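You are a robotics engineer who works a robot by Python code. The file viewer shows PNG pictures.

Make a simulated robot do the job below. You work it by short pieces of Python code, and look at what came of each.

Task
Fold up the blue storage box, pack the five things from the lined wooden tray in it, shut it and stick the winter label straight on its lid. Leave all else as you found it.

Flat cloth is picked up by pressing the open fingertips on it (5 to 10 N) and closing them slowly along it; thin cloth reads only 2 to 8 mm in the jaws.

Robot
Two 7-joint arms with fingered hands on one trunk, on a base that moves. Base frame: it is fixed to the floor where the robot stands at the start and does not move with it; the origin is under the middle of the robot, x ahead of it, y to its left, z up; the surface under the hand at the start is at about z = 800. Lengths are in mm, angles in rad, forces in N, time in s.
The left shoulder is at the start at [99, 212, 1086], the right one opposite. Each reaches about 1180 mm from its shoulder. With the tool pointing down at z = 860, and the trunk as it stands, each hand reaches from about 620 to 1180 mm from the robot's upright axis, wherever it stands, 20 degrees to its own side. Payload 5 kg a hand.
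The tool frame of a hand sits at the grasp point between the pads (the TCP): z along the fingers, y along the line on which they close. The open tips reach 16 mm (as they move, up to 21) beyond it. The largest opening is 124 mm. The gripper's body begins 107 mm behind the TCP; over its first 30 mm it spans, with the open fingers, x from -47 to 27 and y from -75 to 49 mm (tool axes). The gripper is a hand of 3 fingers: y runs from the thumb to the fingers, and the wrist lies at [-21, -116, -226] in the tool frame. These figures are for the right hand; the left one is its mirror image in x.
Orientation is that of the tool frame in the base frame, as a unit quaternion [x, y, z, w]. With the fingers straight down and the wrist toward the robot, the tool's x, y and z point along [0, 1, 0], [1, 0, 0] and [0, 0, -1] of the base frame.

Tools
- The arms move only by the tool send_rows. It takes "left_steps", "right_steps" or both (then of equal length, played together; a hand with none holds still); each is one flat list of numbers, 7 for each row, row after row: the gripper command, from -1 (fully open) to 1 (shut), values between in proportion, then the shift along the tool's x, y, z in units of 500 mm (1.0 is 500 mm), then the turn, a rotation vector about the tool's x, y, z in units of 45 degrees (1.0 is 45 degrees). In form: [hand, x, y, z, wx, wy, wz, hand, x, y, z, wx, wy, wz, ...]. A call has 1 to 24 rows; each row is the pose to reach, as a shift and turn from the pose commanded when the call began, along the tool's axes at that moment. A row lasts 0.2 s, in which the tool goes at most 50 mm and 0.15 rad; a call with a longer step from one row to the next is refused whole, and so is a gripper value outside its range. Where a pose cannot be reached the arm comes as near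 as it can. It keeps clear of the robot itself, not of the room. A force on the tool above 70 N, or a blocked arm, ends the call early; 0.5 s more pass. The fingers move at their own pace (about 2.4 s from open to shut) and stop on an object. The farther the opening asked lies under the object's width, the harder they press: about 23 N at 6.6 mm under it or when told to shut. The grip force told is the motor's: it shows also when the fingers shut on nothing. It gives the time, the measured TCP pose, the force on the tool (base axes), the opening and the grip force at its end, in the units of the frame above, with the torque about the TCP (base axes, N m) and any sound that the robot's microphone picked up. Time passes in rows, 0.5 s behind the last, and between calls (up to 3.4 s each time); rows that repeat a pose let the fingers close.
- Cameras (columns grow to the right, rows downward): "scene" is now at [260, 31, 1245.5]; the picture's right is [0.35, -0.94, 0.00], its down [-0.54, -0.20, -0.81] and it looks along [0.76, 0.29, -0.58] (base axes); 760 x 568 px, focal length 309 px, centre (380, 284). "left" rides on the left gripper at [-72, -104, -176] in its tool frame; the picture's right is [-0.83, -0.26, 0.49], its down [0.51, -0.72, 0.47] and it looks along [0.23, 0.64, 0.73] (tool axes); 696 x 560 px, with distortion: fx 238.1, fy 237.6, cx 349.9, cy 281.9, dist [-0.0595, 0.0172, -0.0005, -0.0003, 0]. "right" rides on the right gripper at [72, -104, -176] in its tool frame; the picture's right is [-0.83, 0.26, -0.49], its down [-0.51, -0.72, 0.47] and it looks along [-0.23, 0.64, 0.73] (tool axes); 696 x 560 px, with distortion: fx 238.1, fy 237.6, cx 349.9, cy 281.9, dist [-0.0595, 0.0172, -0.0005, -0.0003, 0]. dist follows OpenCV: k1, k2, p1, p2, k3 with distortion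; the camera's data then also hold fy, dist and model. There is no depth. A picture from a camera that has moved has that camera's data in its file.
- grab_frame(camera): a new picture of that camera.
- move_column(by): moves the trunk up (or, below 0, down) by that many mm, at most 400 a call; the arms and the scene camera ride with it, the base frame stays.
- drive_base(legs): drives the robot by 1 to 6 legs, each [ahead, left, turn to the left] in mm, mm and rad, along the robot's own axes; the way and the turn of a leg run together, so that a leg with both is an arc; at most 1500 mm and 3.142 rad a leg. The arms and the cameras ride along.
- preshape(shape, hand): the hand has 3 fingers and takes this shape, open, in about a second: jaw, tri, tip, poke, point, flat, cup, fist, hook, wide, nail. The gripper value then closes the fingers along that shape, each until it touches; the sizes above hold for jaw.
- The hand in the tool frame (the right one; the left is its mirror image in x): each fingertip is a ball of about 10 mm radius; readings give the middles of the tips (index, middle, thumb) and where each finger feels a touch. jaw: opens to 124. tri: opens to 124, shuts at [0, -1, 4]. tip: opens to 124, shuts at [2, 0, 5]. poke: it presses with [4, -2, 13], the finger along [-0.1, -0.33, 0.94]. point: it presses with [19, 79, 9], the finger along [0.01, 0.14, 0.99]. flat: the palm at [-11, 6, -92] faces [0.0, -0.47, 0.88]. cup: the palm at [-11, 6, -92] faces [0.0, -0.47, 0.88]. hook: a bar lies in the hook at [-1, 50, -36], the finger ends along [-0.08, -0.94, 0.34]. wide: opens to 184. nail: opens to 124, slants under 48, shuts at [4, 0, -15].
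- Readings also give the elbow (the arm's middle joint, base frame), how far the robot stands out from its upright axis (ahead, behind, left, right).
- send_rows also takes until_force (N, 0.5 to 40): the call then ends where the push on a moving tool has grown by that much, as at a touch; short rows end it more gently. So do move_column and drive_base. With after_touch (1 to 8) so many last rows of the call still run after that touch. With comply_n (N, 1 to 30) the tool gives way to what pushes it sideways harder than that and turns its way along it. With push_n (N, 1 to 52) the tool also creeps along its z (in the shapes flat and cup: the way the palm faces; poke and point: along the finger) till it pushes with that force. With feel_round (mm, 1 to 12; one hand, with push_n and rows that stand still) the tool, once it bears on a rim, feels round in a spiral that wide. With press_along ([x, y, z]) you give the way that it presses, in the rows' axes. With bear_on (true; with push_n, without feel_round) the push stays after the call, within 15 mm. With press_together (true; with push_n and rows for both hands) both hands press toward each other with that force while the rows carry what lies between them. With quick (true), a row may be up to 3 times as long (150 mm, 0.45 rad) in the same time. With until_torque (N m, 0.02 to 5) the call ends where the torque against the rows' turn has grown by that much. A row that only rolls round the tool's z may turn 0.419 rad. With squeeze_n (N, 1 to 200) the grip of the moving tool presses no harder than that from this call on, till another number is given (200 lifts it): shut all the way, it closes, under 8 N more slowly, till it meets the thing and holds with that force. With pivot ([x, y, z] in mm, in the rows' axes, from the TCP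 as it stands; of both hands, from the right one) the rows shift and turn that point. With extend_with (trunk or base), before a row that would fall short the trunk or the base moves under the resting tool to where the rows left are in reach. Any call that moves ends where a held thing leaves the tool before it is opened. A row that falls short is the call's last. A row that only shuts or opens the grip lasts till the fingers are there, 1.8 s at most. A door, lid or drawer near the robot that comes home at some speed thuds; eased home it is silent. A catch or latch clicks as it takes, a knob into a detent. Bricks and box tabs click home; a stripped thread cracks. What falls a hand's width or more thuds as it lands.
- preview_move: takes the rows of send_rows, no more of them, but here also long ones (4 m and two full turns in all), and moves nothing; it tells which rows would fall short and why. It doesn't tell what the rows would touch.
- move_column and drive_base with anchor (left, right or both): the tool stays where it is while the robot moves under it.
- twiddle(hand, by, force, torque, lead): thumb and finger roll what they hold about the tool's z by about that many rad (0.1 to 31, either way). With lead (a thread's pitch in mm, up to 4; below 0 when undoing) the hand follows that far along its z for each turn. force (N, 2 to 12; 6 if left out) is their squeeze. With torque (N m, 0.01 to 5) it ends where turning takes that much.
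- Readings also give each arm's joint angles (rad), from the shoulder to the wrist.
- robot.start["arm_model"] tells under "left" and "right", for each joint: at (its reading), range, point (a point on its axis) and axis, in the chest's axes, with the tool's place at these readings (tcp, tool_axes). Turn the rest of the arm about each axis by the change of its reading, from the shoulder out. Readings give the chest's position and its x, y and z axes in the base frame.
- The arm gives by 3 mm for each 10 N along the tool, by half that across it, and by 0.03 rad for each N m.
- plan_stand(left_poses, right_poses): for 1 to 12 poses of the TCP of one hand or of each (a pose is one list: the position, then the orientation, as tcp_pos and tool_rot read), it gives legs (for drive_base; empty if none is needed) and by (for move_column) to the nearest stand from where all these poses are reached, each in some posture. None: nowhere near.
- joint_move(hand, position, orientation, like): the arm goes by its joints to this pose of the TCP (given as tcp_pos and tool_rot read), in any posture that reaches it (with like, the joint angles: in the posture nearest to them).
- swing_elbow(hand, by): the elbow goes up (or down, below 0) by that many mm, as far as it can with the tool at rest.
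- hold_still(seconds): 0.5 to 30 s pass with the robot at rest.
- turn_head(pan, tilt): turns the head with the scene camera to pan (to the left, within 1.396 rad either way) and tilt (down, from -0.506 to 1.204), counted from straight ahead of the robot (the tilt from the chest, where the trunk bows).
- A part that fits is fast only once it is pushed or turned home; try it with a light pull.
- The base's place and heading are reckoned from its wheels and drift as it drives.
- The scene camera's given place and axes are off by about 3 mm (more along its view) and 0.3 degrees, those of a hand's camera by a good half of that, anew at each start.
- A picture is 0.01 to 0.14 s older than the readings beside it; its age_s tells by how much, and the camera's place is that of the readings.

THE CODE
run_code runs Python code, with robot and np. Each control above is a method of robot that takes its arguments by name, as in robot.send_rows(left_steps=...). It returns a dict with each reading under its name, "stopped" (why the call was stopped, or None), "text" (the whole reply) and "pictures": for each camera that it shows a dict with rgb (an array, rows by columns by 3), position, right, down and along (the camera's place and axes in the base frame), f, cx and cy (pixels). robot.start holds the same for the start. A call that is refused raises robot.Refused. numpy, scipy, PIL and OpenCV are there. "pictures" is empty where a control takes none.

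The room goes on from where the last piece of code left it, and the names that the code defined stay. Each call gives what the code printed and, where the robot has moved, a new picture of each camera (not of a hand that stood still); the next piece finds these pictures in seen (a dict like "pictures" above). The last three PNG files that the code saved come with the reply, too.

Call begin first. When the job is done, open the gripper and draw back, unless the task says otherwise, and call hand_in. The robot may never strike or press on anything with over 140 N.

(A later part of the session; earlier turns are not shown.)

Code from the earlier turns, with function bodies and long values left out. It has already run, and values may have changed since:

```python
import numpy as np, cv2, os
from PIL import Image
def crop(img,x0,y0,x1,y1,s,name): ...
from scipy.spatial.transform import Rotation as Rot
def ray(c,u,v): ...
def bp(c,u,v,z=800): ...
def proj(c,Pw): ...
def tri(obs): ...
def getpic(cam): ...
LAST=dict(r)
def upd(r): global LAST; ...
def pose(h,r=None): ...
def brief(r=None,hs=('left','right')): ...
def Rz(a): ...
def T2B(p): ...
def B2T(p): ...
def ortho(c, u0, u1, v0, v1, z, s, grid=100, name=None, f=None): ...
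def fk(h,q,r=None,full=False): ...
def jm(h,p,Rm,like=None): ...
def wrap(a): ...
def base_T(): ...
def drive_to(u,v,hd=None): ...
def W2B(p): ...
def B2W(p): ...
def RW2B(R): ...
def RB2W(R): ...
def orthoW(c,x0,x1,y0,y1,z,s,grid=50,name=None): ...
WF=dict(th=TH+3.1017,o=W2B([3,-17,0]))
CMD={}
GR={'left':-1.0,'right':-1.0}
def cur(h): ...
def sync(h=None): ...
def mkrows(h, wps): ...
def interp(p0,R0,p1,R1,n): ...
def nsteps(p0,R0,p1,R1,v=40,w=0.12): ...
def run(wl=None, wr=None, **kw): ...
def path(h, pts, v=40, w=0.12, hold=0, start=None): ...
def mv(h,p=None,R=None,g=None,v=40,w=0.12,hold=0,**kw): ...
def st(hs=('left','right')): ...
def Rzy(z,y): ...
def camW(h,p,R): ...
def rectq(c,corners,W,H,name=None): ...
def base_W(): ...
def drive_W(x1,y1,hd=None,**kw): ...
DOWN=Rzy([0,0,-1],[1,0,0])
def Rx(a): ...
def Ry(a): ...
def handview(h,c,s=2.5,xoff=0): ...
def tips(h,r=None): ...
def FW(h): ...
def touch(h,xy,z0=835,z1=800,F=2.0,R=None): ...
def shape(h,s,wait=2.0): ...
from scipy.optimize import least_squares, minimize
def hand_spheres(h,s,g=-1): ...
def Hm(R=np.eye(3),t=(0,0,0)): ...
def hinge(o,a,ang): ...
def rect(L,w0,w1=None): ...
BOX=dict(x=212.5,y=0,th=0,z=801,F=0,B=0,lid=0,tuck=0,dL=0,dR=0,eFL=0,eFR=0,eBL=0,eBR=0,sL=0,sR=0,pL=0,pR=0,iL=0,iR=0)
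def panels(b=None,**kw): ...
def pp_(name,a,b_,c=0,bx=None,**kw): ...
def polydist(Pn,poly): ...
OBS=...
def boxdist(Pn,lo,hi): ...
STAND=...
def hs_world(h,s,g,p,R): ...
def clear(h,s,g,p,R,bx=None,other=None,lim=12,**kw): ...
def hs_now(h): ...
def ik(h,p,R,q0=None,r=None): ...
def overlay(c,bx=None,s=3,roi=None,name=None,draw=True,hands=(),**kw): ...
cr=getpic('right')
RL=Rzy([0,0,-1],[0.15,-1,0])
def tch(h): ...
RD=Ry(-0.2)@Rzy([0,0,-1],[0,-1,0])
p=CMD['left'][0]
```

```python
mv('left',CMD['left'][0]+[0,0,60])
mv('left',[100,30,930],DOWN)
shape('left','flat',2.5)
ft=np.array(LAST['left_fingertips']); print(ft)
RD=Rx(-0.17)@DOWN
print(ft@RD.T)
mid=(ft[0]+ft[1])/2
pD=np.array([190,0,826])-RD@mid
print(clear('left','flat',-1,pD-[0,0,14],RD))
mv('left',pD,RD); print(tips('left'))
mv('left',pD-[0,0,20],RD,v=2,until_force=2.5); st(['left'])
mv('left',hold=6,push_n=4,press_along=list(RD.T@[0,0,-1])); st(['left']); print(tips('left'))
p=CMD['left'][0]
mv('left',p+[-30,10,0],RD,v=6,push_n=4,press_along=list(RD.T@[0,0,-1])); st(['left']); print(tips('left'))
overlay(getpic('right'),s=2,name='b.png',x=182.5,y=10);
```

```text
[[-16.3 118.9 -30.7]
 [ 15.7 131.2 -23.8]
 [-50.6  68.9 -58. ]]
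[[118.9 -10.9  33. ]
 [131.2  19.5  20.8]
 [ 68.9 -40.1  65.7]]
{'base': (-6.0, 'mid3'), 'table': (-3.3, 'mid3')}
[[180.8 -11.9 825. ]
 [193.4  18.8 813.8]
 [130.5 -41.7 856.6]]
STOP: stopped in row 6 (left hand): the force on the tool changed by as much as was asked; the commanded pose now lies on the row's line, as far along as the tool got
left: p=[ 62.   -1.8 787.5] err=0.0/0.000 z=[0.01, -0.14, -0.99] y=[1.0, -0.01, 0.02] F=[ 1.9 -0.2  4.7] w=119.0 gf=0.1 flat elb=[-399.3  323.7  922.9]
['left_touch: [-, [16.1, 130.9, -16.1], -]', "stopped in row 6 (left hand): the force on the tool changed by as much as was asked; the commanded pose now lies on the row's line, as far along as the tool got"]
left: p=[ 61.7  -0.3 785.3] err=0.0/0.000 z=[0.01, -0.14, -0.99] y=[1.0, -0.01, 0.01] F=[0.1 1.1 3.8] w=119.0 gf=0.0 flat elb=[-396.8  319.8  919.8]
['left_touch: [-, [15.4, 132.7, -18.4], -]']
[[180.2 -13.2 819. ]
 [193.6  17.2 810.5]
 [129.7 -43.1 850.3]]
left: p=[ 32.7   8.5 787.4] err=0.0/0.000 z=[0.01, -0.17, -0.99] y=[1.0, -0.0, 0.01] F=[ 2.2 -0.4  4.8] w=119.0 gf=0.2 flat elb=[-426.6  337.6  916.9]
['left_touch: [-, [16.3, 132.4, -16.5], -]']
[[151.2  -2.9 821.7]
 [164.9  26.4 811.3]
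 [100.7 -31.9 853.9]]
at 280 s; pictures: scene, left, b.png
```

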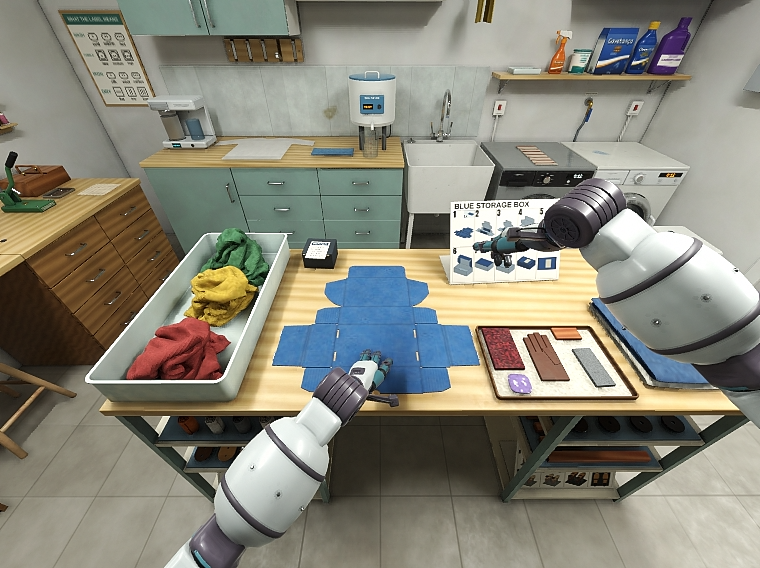

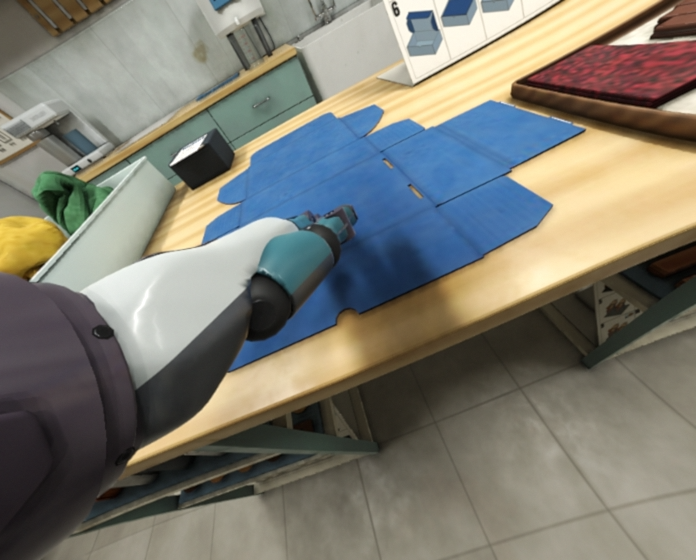

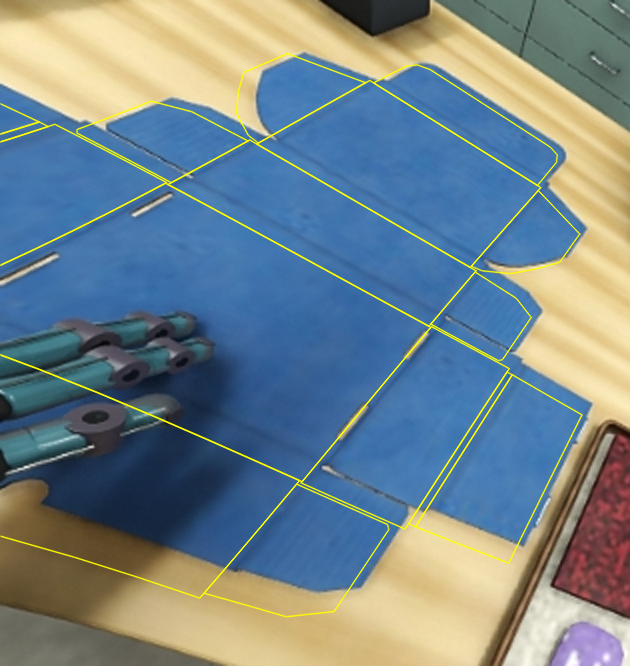

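```python
from scipy import ndimage as ndi
def edgemap(c):
    im=c['rgb'].astype(np.float32); s=im.sum(2)+20
    bl=(im[...,2]-im[...,0])/s
    isb=((bl>0.12)&((im[...,2]-im[...,1])/s>0.045)).astype(np.uint8)
    near=cv2.dilate(isb,np.ones((5,5),np.uint8))>0
    k=3
    blu=cv2.resize(cv2.GaussianBlur(bl,(0,0),0.6),None,fx=k,fy=k,interpolation=cv2.INTER_CUBIC)
    lg=cv2.resize(cv2.GaussianBlur(np.log(im[...,2]+15),(0,0),0.7),None,fx=k,fy=k,interpolation=cv2.INTER_CUBIC)
    E=np.zeros(blu.shape,bool)
    for a,sc,lo,hi in((blu,4000,300,600),(lg,4000,250,450)):
        gx=cv2.Sobel(a,cv2.CV_32F,1,0)*sc;gy=cv2.Sobel(a,cv2.CV_32F,0,1)*sc
        e=cv2.Canny(np.clip(gx,-32000,32000).astype(np.int16),np.clip(gy,-32000,32000).astype(np.int16),lo,hi,L2gradient=True)>0
        if a is lg: e&=ndi.distance_transform_edt(~E)>2.5*k
        E|=e
    E&=cv2.resize(near.astype(np.uint8),None,fx=k,fy=k,interpolation=cv2.INTER_NEAREST)>0
    return ndi.distance_transform_edt(~E)/k,k,E
def occluders():
    Cs=[];rs=[]
    for h in('left','right'):
        C,r,_=hs_now(h); Cs.append(C);rs.append(r+2)
        _,_,pts,_=fk(h,LAST[h+'_joint angles'],full=True); pts=B2W(pts)
        for a,b in((pts[5],pts[3]),(pts[3],pts[1])):
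            Cs.append(np.linspace(a,b,15)); rs.append(np.full(15,68.))
    return np.concatenate(Cs),np.concatenate(rs)
def snap(cam):
    c=getpic(cam); c['occ']=occluders(); c['cam']=cam
    if cam=='scene' and 'SCAL' in globals():
        A=np.stack([c['right'],c['down'],c['along']],1); c['position']=c['position']+A@SCAL[3:]; A=A@Rot.from_rotvec(SCAL[:3]).as_matrix()
        c['right'],c['down'],c['along']=A.T
    return c
def edgepts(Pn,step=8):
    out=[];own=[]
    for k,(T,poly) in Pn.items():
        if k[0]=='p': continue
        q=np.array(poly+[poly[0]],float)
        q=np.concatenate([np.linspace(q[i],q[i+1],max(2,int(np.linalg.norm(q[i+1]-q[i])/step)),endpoint=False) for i in range(len(q)-1)])
        out.append(np.c_[q,np.zeros(len(q))]@T[:3,:3].T+T[:3,3]); own+=[k]*len(q)
    return np.concatenate(out),np.array(own)
def visible(c,X,Pn):
    o=B2W(c['position']); D=X-o; L=np.linalg.norm(D,axis=1); D=D/L[:,None]; vis=np.ones(len(X),bool)
    for k,(T,poly) in Pn.items():
        n=T[:3,2]; den=D@n; t=((T[:3,3]-o)@n)/np.where(np.abs(den)<1e-6,1e-6,den)
        loc=(o+D*t[:,None]-T[:3,3])@T[:3,:3]; loc[:,2]=0
        vis&=~((t>0)&(t<L-6)&(polydist(loc,poly)<0.01))
    if 'occ' in c:
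        C,r=c['occ']; V=C-o; keep=np.linalg.norm(V,axis=1)>r+25; V=V[keep];r=r[keep]
        t=D@V.T; d2=(V*V).sum(1)[None]-t*t
        vis&=~((d2<r[None]**2)&(t>0)&(t<L[:,None])).any(1)
    uv=proj(c,W2B(X)); H,W=c['rgb'].shape[:2]
    return vis&(uv[:,0]>3)&(uv[:,0]<W-3)&(uv[:,1]>3)&(uv[:,1]<H-3)
def fitbox(cs,keys,bx=None,scales=(6,2.5,1.0),apply=True,only=None):
    b=dict(bx or BOX); sc=np.array([0.005 if k=='th' else 1 for k in keys])
    for c in cs:
        if 'dt' not in c: c['dt'],c['k'],_=edgemap(c)
    for fs in scales:
        Pn=panels(b); X,own=edgepts(Pn); vis=[visible(c,X,Pn)&(np.isin(own,only) if only else True) for c in cs]
        def f(x):
            X,_=edgepts(panels(b,**{k:b.get(k,0)+v*s for k,v,s in zip(keys,x,sc)})); o=[]
            for c,v in zip(cs,vis):
                uv=proj(c,W2B(X[v]))*c['k']-0.5; o.append(ndi.map_coordinates(c['dt'],[uv[:,1],uv[:,0]],order=1,mode='nearest'))
            return np.concatenate(o)
        s=minimize(lambda x:np.mean(1-np.exp(-(f(x)/fs)**2/2)),np.zeros(len(keys)),method='Powell',options=dict(xtol=0.05,ftol=1e-3,maxfev=900),bounds=[(-3*fs-2,3*fs+2)]*len(keys))
        for k,v,q in zip(keys,s.x,sc): b[k]=b.get(k,0)+v*q
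    print({k:round(float(b[k]),4 if k=='th' else 1) for k in keys},'cost',round(s.fun,2))
    if apply: BOX.update(b)
    return b
mv('left',CMD['left'][0]+[0,0,15])
RD=Rx(0.2)@DOWN
pD=np.array([200,8,826])-RD@mid
mv('left',pD,RD); print(tips('left'))
mv('left',pD-[0,0,20],RD,v=2,until_force=2.5)
PA=[float(x) for x in RD.T@[0,0,-1]]
mv('left',hold=6,push_n=9,press_along=PA); st(['left']); print(tips('left'))
p=CMD['left'][0]
mv('left',p+[-50,5,0],RD,v=6,push_n=9,press_along=PA); st(['left']); print(tips('left'))
BOX.update(x=150,y=12)
cr=snap('right'); fitbox([cr],['x','y','th'])
overlay(cr,s=2,name='b.png'); Image.fromarray(edgemap(cr)[2][300:1500,:1200].astype(np.uint8)*255).save('a.png')
```

```text
[[192.9  -5.7 819.8]
 [204.2  26.7 818.4]
 [143.8 -45.1 841.2]]
STOP: stopped in row 7 (left hand): the force on the tool changed by as much as was asked; the commanded pose now lies on the row's line, as far along as the tool got
left: p=[ 73.3  13.2 782.7] err=0.0/0.000 z=[0.0, 0.19, -0.98] y=[1.0, 0.01, 0.01] F=[-0.7  0.7  7.7] w=0.1 gf=0.0 flat elb=[-357.1  293.   926.4]
['left_touch: [[-18.4, 119.0, -23.8], [14.1, 131.9, -16.7], -]']
[[192.4  -6.9 811. ]
 [204.8  23.9 810.8]
 [142.4 -47.2 830.2]]
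left: p=[ 25.5  19.2 782.2] err=0.0/0.000 z=[0.01, 0.19, -0.98] y=[1.0, -0.0, 0.01] F=[3.2 0.3 9.5] w=118.9 gf=0.1 flat elb=[-390.7  310.6  920.7]
['left_touch: [[-17.4, 117.9, -22.9], [13.5, 131.0, -16.6], -]']
[[143.2  -2.7 809.7]
 [156.1  28.9 810. ]
 [ 93.8 -41.7 830.2]]
{'x': 170.6, 'y': 5.6, 'th': 0.0033} cost 0.45
at 289 s; pictures: scene, left, b.png, a.png
```

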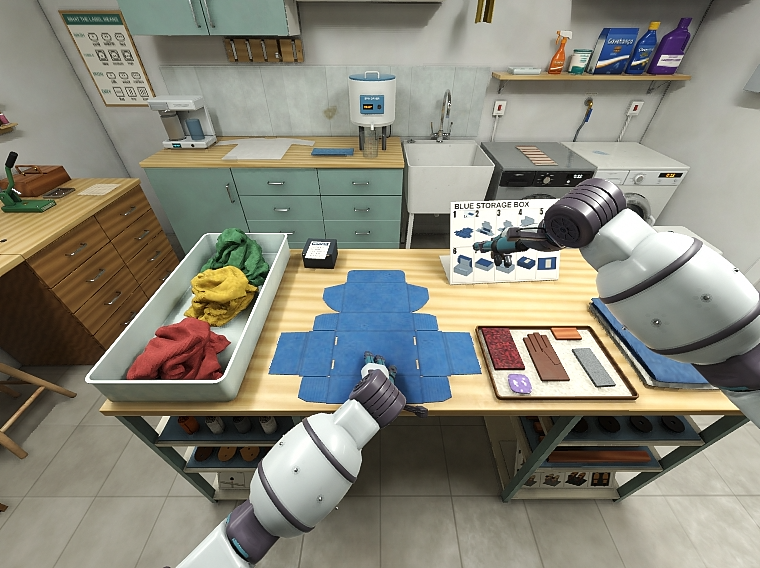

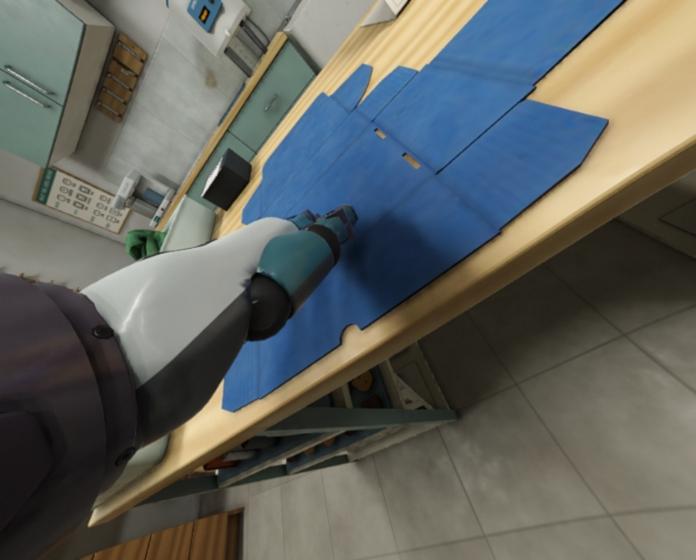

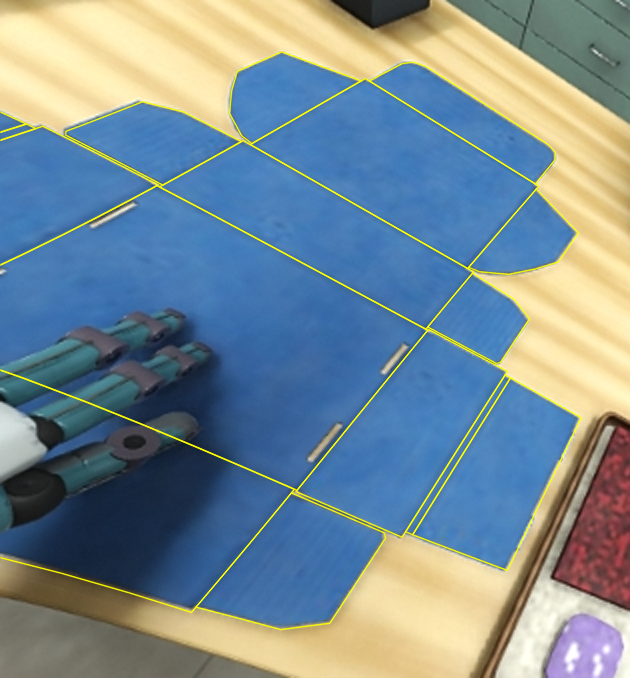

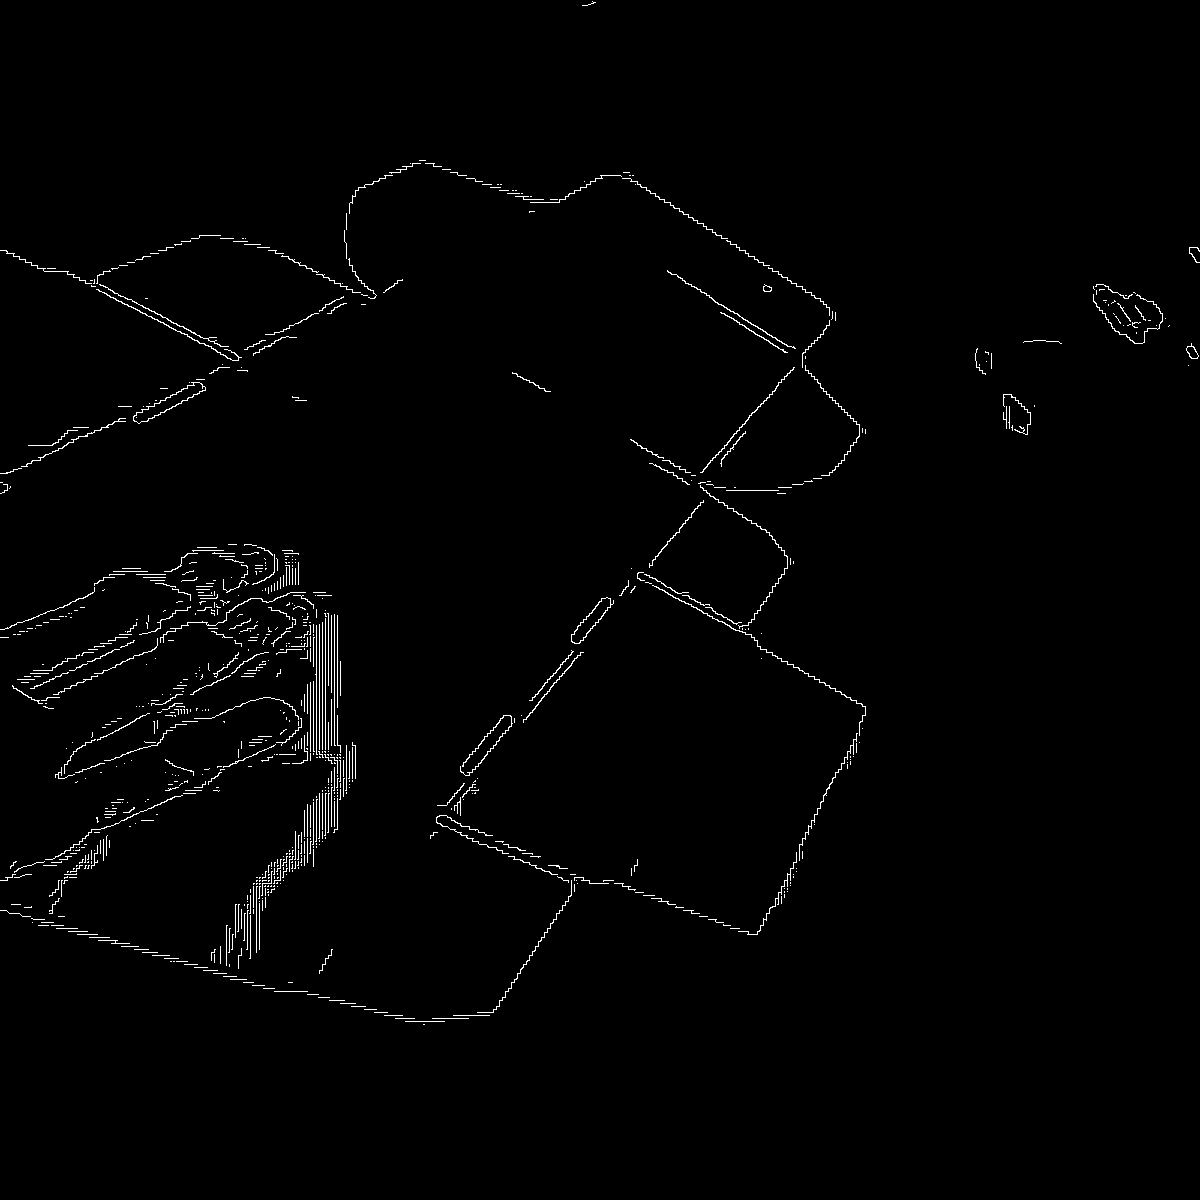

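```python
def dragL(xy,d,N=10,v=6):
    mv('left',CMD['left'][0]+[0,0,15])
    pD=np.array([xy[0],xy[1],828])-RD@mid
    mv('left',pD,RD)
    mv('left',pD-[0,0,22],RD,v=2,until_force=2.5)
    mv('left',hold=6,push_n=N,press_along=PA)
    p=CMD['left'][0]
    mv('left',p+[d[0],d[1],0],RD,v=v,push_n=N,press_along=PA); st(['left']); print(tips('left'))
dragL((235,10),(-90,12))
BOX.update(x=105,y=12)
cr=snap('right'); fitbox([cr],['x','y','th'],scales=(10,5,2.5,1))
overlay(cr,s=2,name='b.png');
```

```text
STOP: stopped in row 5 (left hand): the force on the tool changed by as much as was asked; the commanded pose now lies on the row's line, as far along as the tool got
left: p=[ 19.7  28.3 783.4] err=0.0/0.000 z=[0.0, 0.2, -0.98] y=[1.0, -0.0, 0.0] F=[ 3.1 -0.8  9.2] w=0.0 gf=0.0 flat elb=[-402.9  312.6  919.3]
['left_touch: [[-18.1, 118.9, -22.8], [12.5, 131.4, -17.1], -]']
[[138.8   7.3 810.7]
 [150.6  37.9 810.1]
 [ 88.4 -32.9 830.3]]
{'x': 124.0, 'y': 10.9, 'th': 0.0082} cost 0.49
at 297 s; pictures: scene, left, b.png
```

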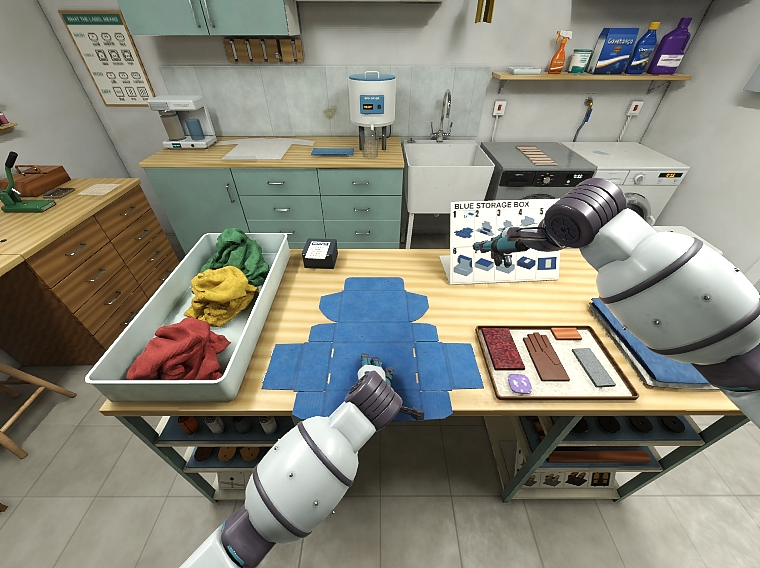

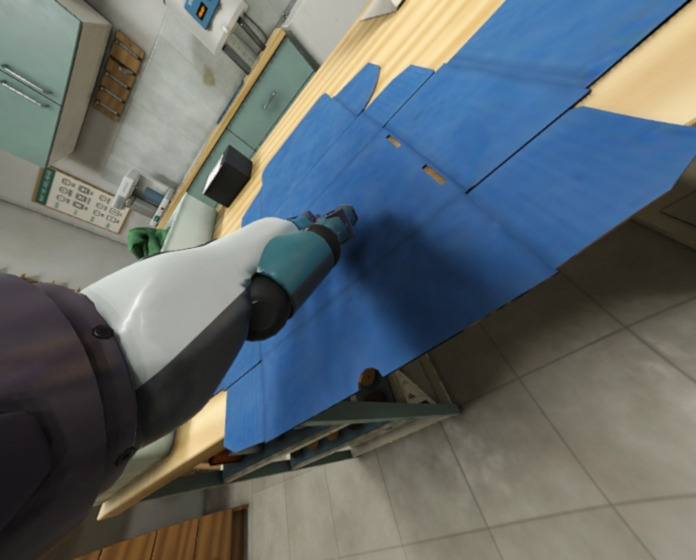

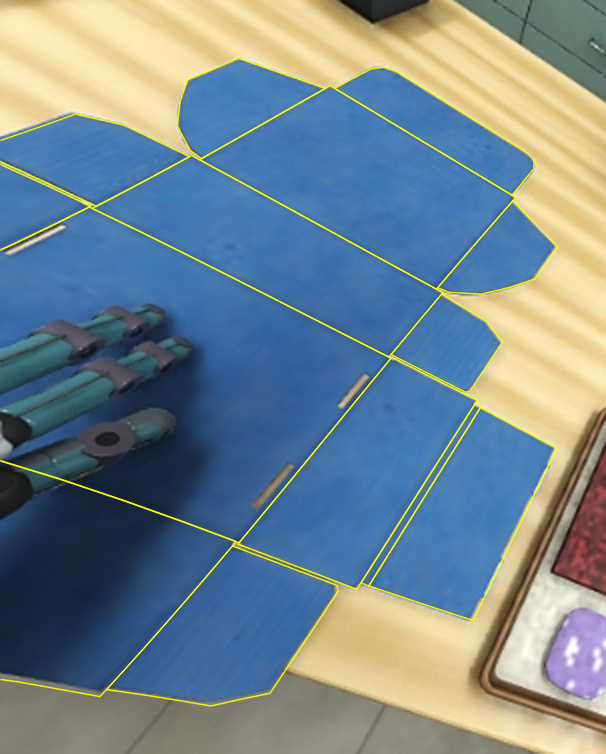

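```python
mv('left',CMD['left'][0]+[0,0,40])
mv('left',[60,230,1000],DOWN)
mv('right',[200,-200,1000],Ry(0.15)@DOWN)
cr=snap('right'); fitbox([cr],['x','y','th'],scales=(2.5,1))
cs=snap('scene'); cs['dt'],cs['k'],_=edgemap(cs)
Pn=panels(); X,own=edgepts(Pn); v=visible(cs,X,Pn)
def adj(c,x):
    c=dict(c);A=np.stack([c['right'],c['down'],c['along']],1); c['position']=c['position']+A@x[3:]; A=A@Rot.from_rotvec(x[:3]).as_matrix(); c['right'],c['down'],c['along']=A.T; return c
scl=np.array([0.005]*3+[3,3,5])
def f(x,fs):
    uv=proj(adj(cs,x*scl),W2B(X[v]))*3-0.5; d=ndi.map_coordinates(cs['dt'],[uv[:,1],uv[:,0]],order=1)
    return np.mean(1-np.exp(-(d/fs)**2/2))+0.004*x@x
x=np.zeros(6)
for fs in(3,1.5,0.8): s=minimize(f,x,args=(fs,),method='Powell'); x=s.x
SCAL=x*scl; print(np.round(SCAL,4).tolist(),s.fun)
overlay(snap('scene'),s=4,name='a.png')
RH=Ry(0.1)@DOWN
for dx in (0,80,130):
    r2=dict(LAST); r2['chest position']=np.array(LAST['chest position'])+Rz(WF['th'])@[dx,0,0]
    q,e,el,wr=ik('right',np.array([495,-30,800]),RH,r=r2); print(dx,np.round(q,2).tolist(),round(e,1),el,wr)
```

```text
{'x': 122.3, 'y': 12.4, 'th': 0.004} cost 0.54
[-0.0043, -0.0004, -0.003, 0.1682, 1.8281, -6.3504] 0.2725928476780248
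0 [1.3, -0.11, -1.11, 0.16, 0.74, -0.57, 0.44] 50.3 [ -74.2 -137.5 1195.7] [ 331.2  -63.6 1033.1]
80 [1.21, -0.04, -0.86, 0.41, 0.49, -0.85, 0.46] 0.0 [  -5.8 -173.1 1158.7] [ 402.2  -51.4 1036. ]
130 [1.06, 0.11, -0.88, 0.83, 0.41, -1.03, 0.61] 0.0 [   8.7 -245.7 1096.7] [ 402.2  -51.4 1035.9]
at 301 s; pictures: scene, right, left, a.png
```

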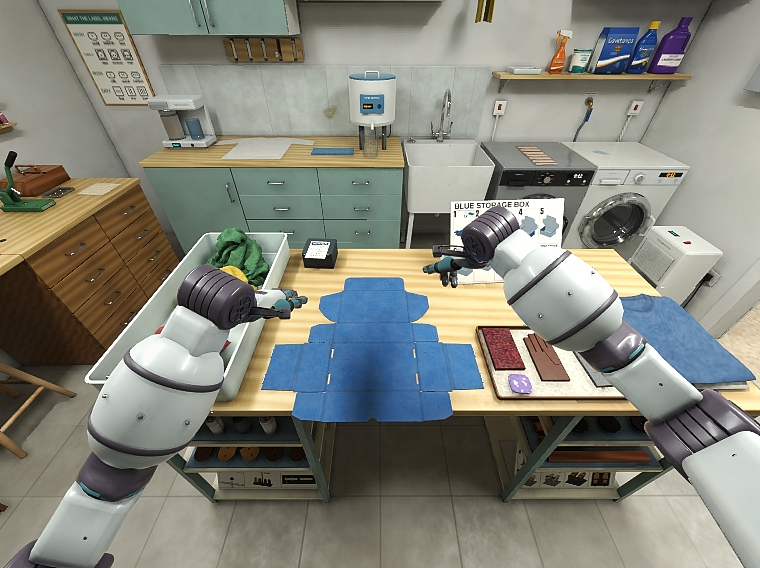

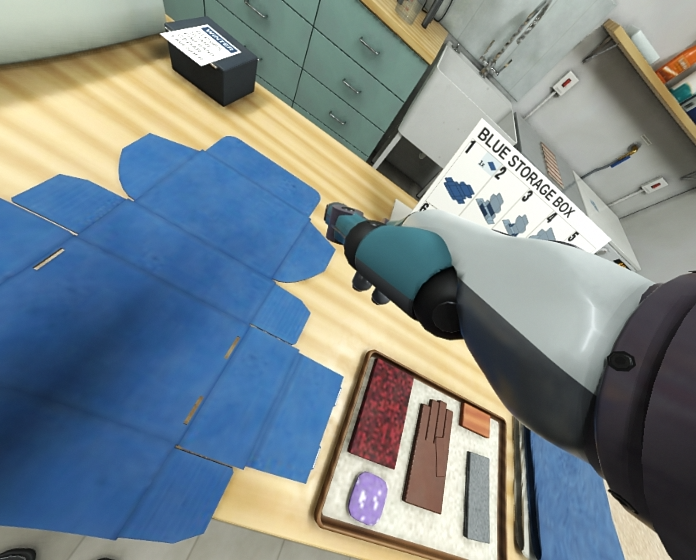

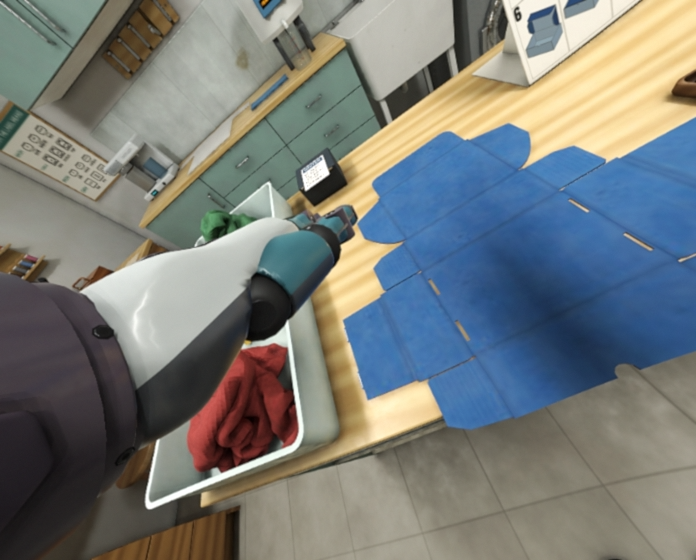

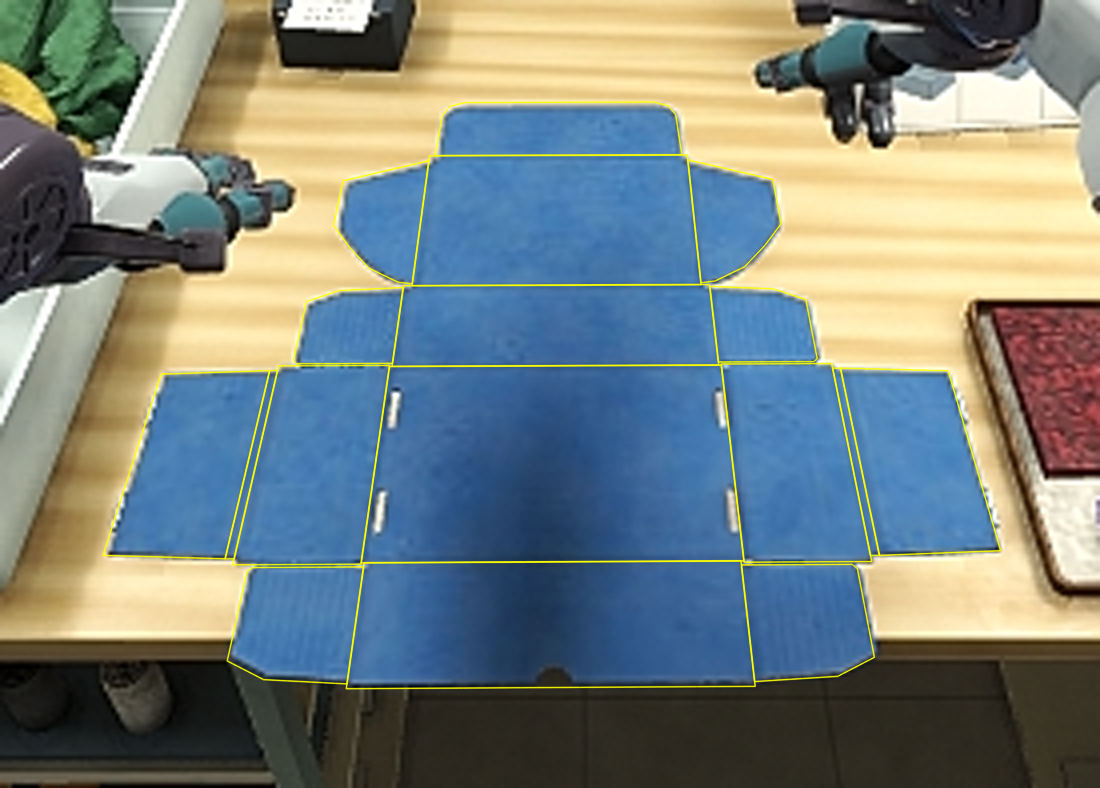

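```python
r=upd(robot.move_column(by=-170,anchor='both')); sync(); print(r['stopped'],B2W(r['chest position']),r['chest axes'],r['stands out']); st()
q,e,el,wr=ik('right',np.array([495,-30,800]),RH); print(np.round(q,2).tolist(),round(e,1),el,wr)
def preview(h,p,R):
    wp=[(np.array(p,float),R,GR[h])]
    r=robot.preview_move(**{h+'_steps':mkrows(h,wp)}); print(r['text'][:400])
preview('right',[495,-30,800],RH)
print(LAST['right_fingertips'])
```

```text
None [-458.9   -4.8 1203.3] [[-0.8177, -0.2746, -0.5059], [0.3183, -0.948, 0.0001], [-0.4796, -0.161, 0.8626]] [826.0, 274.0, 611.0, 562.0]
left: p=[ 65.2 226.2 993.9] err=0.0/0.000 z=[-0.04, 0.01, -1.0] y=[1.0, 0.01, -0.04] F=[0.2 0.  0.6] w=119.1 gf=0.0 flat elb=[-207.1  510.3  908.9]
right: p=[ 199.9 -196.1 1002.6] err=0.0/0.000 z=[-0.14, 0.0, -0.99] y=[0.99, 0.0, -0.14] F=[ 0.8 -1.   0.1] w=39.9 gf=0.1 hook elb=[-113.5 -479.5  963.3]
[1.65, 0.08, -0.8, 0.8, 0.48, -1.22, 0.5] 0.0 [  -1.7 -230.8 1005.4] [ 402.2  -51.4 1035.9]
every row is in reach
right fingertips at the last pose, as now bent (base frame): [[650.0, 460.0, 812.0], [638.0, 484.0, 804.0], [647.0, 406.0, 842.0]]
[[11.8, 42.4, -19.3], [-15.3, 46.0, -11.5], [62.1, 58.6, -52.3]]
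at 304 s; pictures: scene
```

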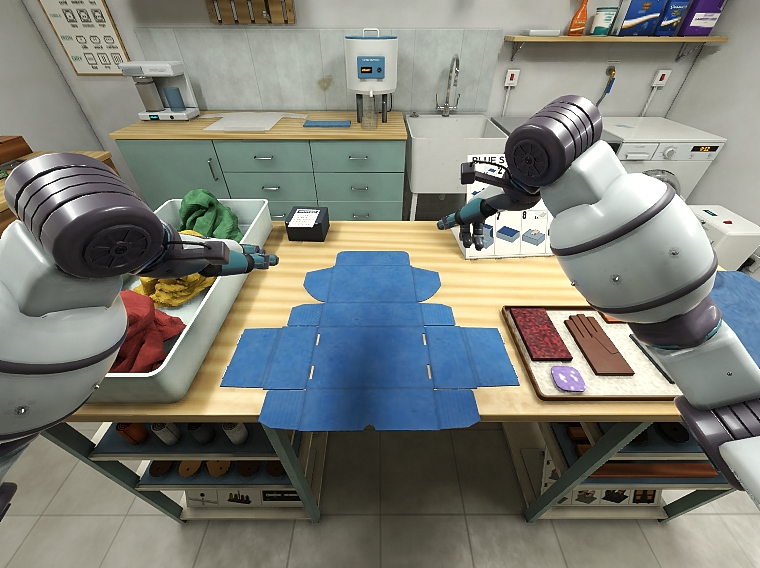

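```python
def armclear(h,q=None):
    _,_,pts,_=fk(h,LAST[h+'_joint angles'] if q is None else q,full=True); pts=B2W(pts)
    C=np.concatenate([np.linspace(pts[5],pts[3],15),np.linspace(pts[3],pts[1],15)])
    o={k:round(float((boxdist(C,lo,hi)-65).min())) for k,(lo,hi) in OBS.items()}
    T,poly=STAND; o['stand']=round(float((polydist((C-T[:3,3])@T[:3,:3],poly)-65).min()))
    return {k:v for k,v in o.items() if v<100}
def holdL_flat(xy,N=8,R=None):
    R=RD if R is None else R
    pD=np.array([xy[0],xy[1],828])-R@mid
    mv('left',pD+[0,0,50],R); mv('left',pD,R)
    mv('left',pD-[0,0,22],R,v=2,until_force=2.5)
    mv('left',hold=6,push_n=N,press_along=[float(x) for x in R.T@[0,0,-1]],bear_on=True); st(['left']); print(tips('left'),armclear('left'))
holdL_flat((145,50))
RH=Ry(0.2)@DOWN
fm=np.array(LAST['right_fingertips'][1])
edge=pp_('tuck',78,-30); print(edge)
pH=np.array([edge[0]+20,edge[1],830])-RH@fm
print(clear('right','hook',-1,pH-[0,0,20],RH))
mv('right',pH+[0,0,60],RH); mv('right',pH,RH); st(['right']); print(tips('right'),armclear('right'))
mv('right',pH-[0,0,26],RH,v=2,until_force=2); st(['right']); print(tips('right'))
```

```text
STOP: stopped in row 11 (left hand): the force on the tool changed by as much as was asked; the commanded pose now lies on the row's line, as far along as the tool got
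left: p=[ 19.8  54.2 781.7] err=0.0/0.000 z=[0.03, 0.19, -0.98] y=[1.0, -0.0, 0.03] F=[-0.2 -0.   7.6] w=0.0 gf=0.1 flat elb=[-142.   468.6  919.6]
['left_touch: [[-17.0, 117.7, -22.1], [12.4, 129.9, -15.8], -]']
[[136.9  32.1 810.6]
 [150.9  64.  811.6]
 [ 86.9  -6.6 831.4]] {'basket': 85}
[529.4 -15.9 801. ]
{'tuck': (11.8, 'mid3'), 'table': (0.8, 'mid3')}
right: p=[501.4  -0.7 825. ] err=2.9/0.006 z=[-0.2, 0.0, -0.98] y=[0.98, 0.0, -0.2] F=[ 0.  -0.2  0.6] w=39.9 gf=0.0 hook elb=[  17.1 -177.6 1069.2]
['left_touch: [[-17.0, 118.3, -22.5], [12.7, 130.0, -15.3], -]']
[[546.9  11.1 835.3]
 [548.8 -16.  826.8]
 [569.5  61.3 864.5]] {}
STOP: stopped in row 12 (right hand): the force on the tool changed by as much as was asked; the commanded pose now lies on the row's line, as far along as the tool got
right: p=[500.   -0.4 806.9] err=0.0/0.000 z=[-0.2, 0.0, -0.98] y=[0.98, 0.0, -0.2] F=[0.2 0.6 0.3] w=40.0 gf=0.1 hook elb=[  19.8 -176.4 1064.2]
['left_touch: [[-18.3, 119.7, -23.0], [14.6, 131.2, -16.5], -]', 'right_touch: [-, [-14.0, 48.0, -3.0], -]', "stopped in row 12 (right hand): the force on the tool changed by as much as was asked; the commanded pose now lies on the row's line, as far along as the tool got"]
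[[545.4  11.4 817.3]
 [548.1 -15.7 809.5]
 [567.9  61.6 846.6]]
at 319 s; pictures: scene, right, left
```

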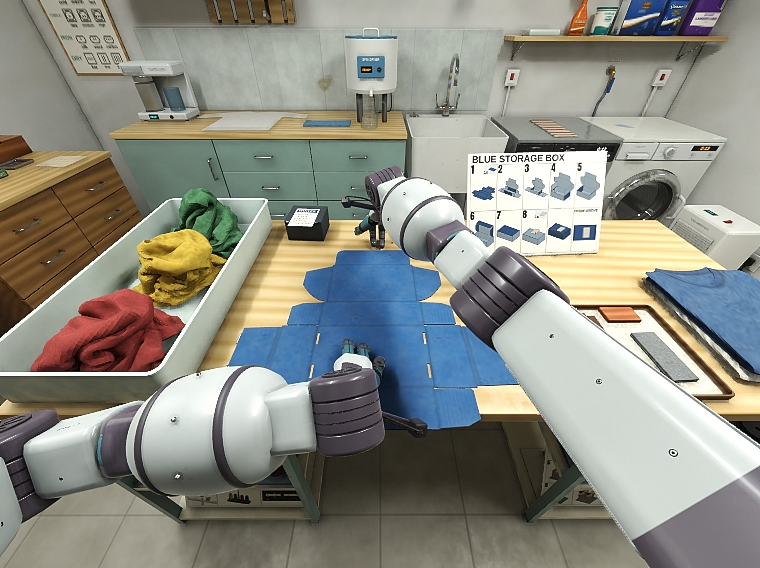

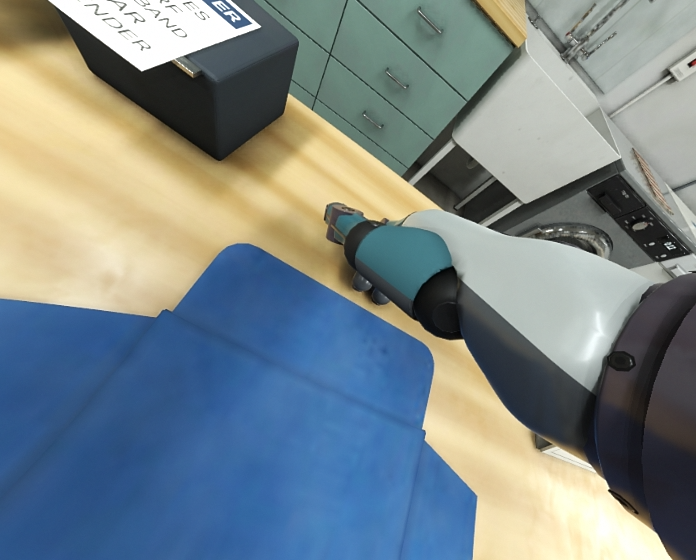

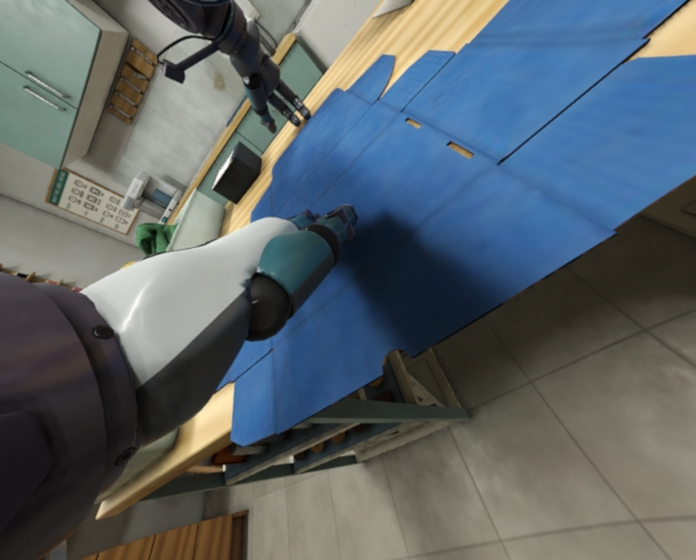

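```python
def contact(h):
    import re
    l=tch(h)
    if not l: return None
    p,R=cur(h); out=[]
    for m in re.findall(r'\[(-?[\d.]+), (-?[\d.]+), (-?[\d.]+)\]',l[0]): out.append((p+R@np.array(m,float)).round(1).tolist())
    return out
def MF(h):
    k=h+'_mean force'
    return np.array(LAST.get(k,LAST[h+'_ft_force']))@Rz(WF['th'])
mv('right',CMD['right'][0]+[0,0,8])
RH=Ry(0.05)@DOWN
pH=np.array([edge[0]+20,edge[1],817])-RH@fm
mv('right',pH,RH)
mv('right',pH-[0,0,12],RH,v=1.5,until_force=2)
PR=[float(x) for x in RH.T@[0,0,-1]]
mv('right',hold=4,push_n=2,press_along=PR); print(tips('right')[1],MF('right'),contact('right'),tch('right'))
for k in range(6):
    mv('right',CMD['right'][0]+[-3,0,0],RH,v=1.5,hold=2,push_n=2,press_along=PR); print(tips('right')[1],MF('right'),contact('right'))
    if MF('right')[0]>3: break
cr=snap('right'); crop(cr['rgb'],300,220,460,360,6,'a.png')
```

```text
STOP: stopped in row 8 (right hand): the force on the tool changed by as much as was asked; the commanded pose now lies on the row's line, as far along as the tool got
[548.2 -14.1 808.9] [-0.1 -0.4  1.8] [[546.4, -14.9, 800.4]] ['right_touch: [-, [-14.5, 44.8, -3.0], -]']
[547.  -13.7 809.2] [ 0.3 -0.5  2.2] [[543.8, -13.0, 798.2]]
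[543.8 -14.8 809.7] [0.2 0.1 1.8] [[542.9, -13.6, 799.3]]
[541.  -17.5 809.8] [0.1 0.3 2.1] [[539.0, -15.0, 800.2]]
[537.5 -14.8 810.3] [ 1.  -0.1  2.2] [[533.6, -17.3, 800.0]]
[535.7 -16.1 808.6] [1.9 0.4 2. ] [[531.2, -16.4, 800.6]]
[535.6 -13.5 809.4] [5.  0.1 3.4] [[528.4, -15.5, 802.1]]
at 331 s; pictures: scene, right, a.png
```

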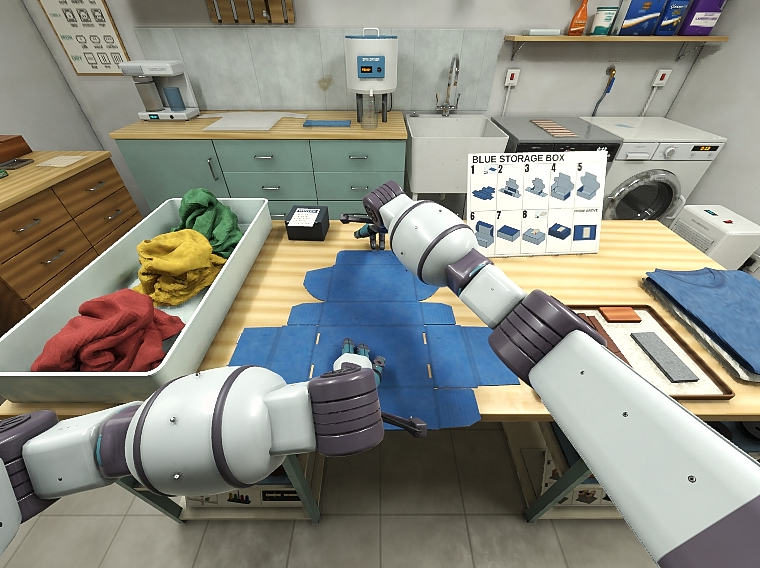

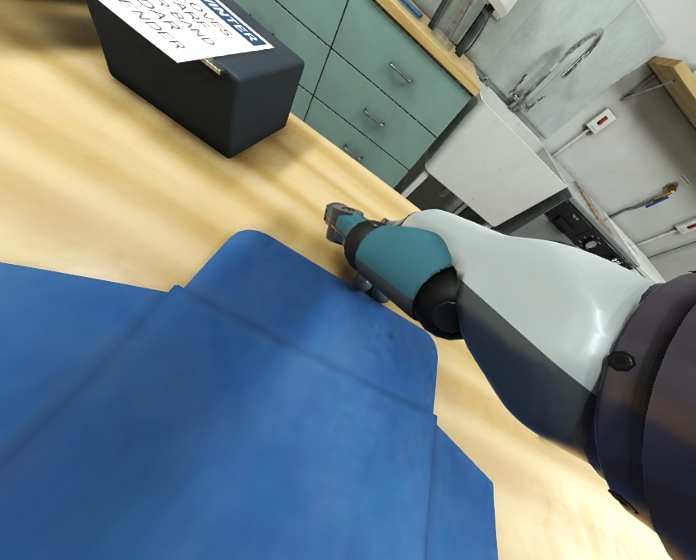

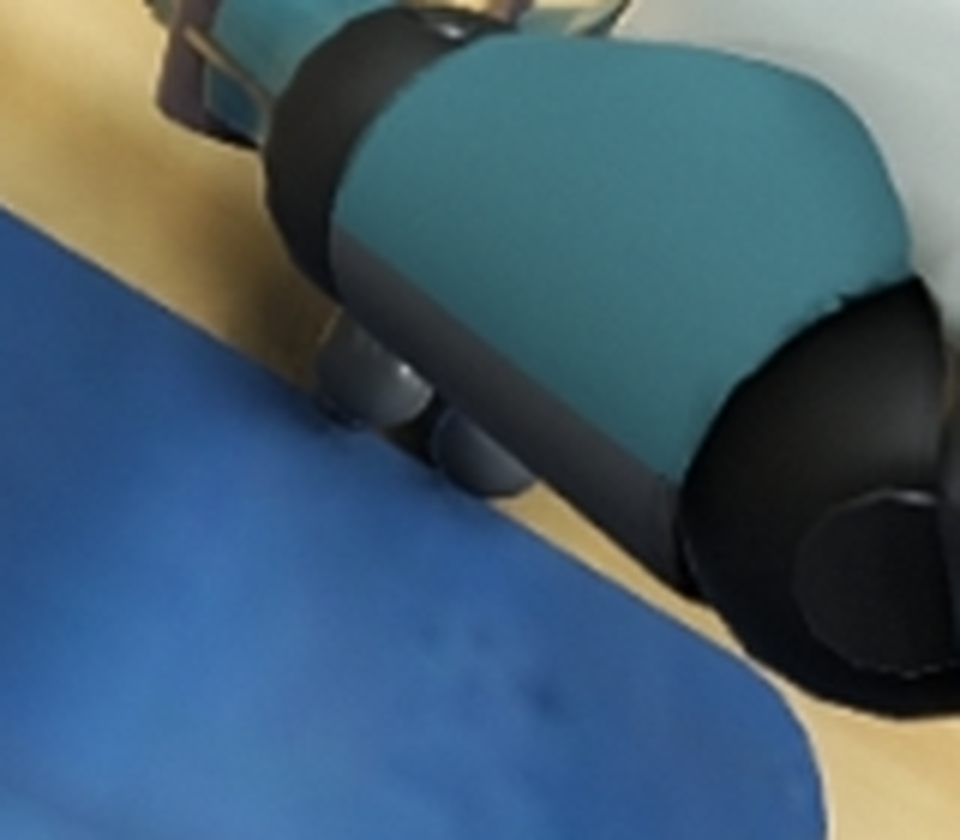

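```python
p0=CMD['right'][0].copy()
mv('right',p0+[-2.5,0,8],RH,v=2,hold=2); print(tips('right')[1],MF('right'),contact('right'))
mv('right',p0+[-3.5,0,20],RH,v=3,hold=2); print(tips('right')[1],MF('right'),contact('right'))
cr=snap('right'); crop(cr['rgb'],160,180,520,460,3,'a.png')
cl=snap('left'); crop(cl['rgb'],200,40,460,260,4,'b.png')
```

```text
[530.4 -14.  815.5] [ 5.9 -0.7 -0. ] [[523.8, -14.4, 806.6]]
[527.4 -15.7 827.9] [ 3.   0.3 -0.2] [[521.5, -15.4, 819.3]]
at 335 s; pictures: scene, right, left, a.png, b.png
```

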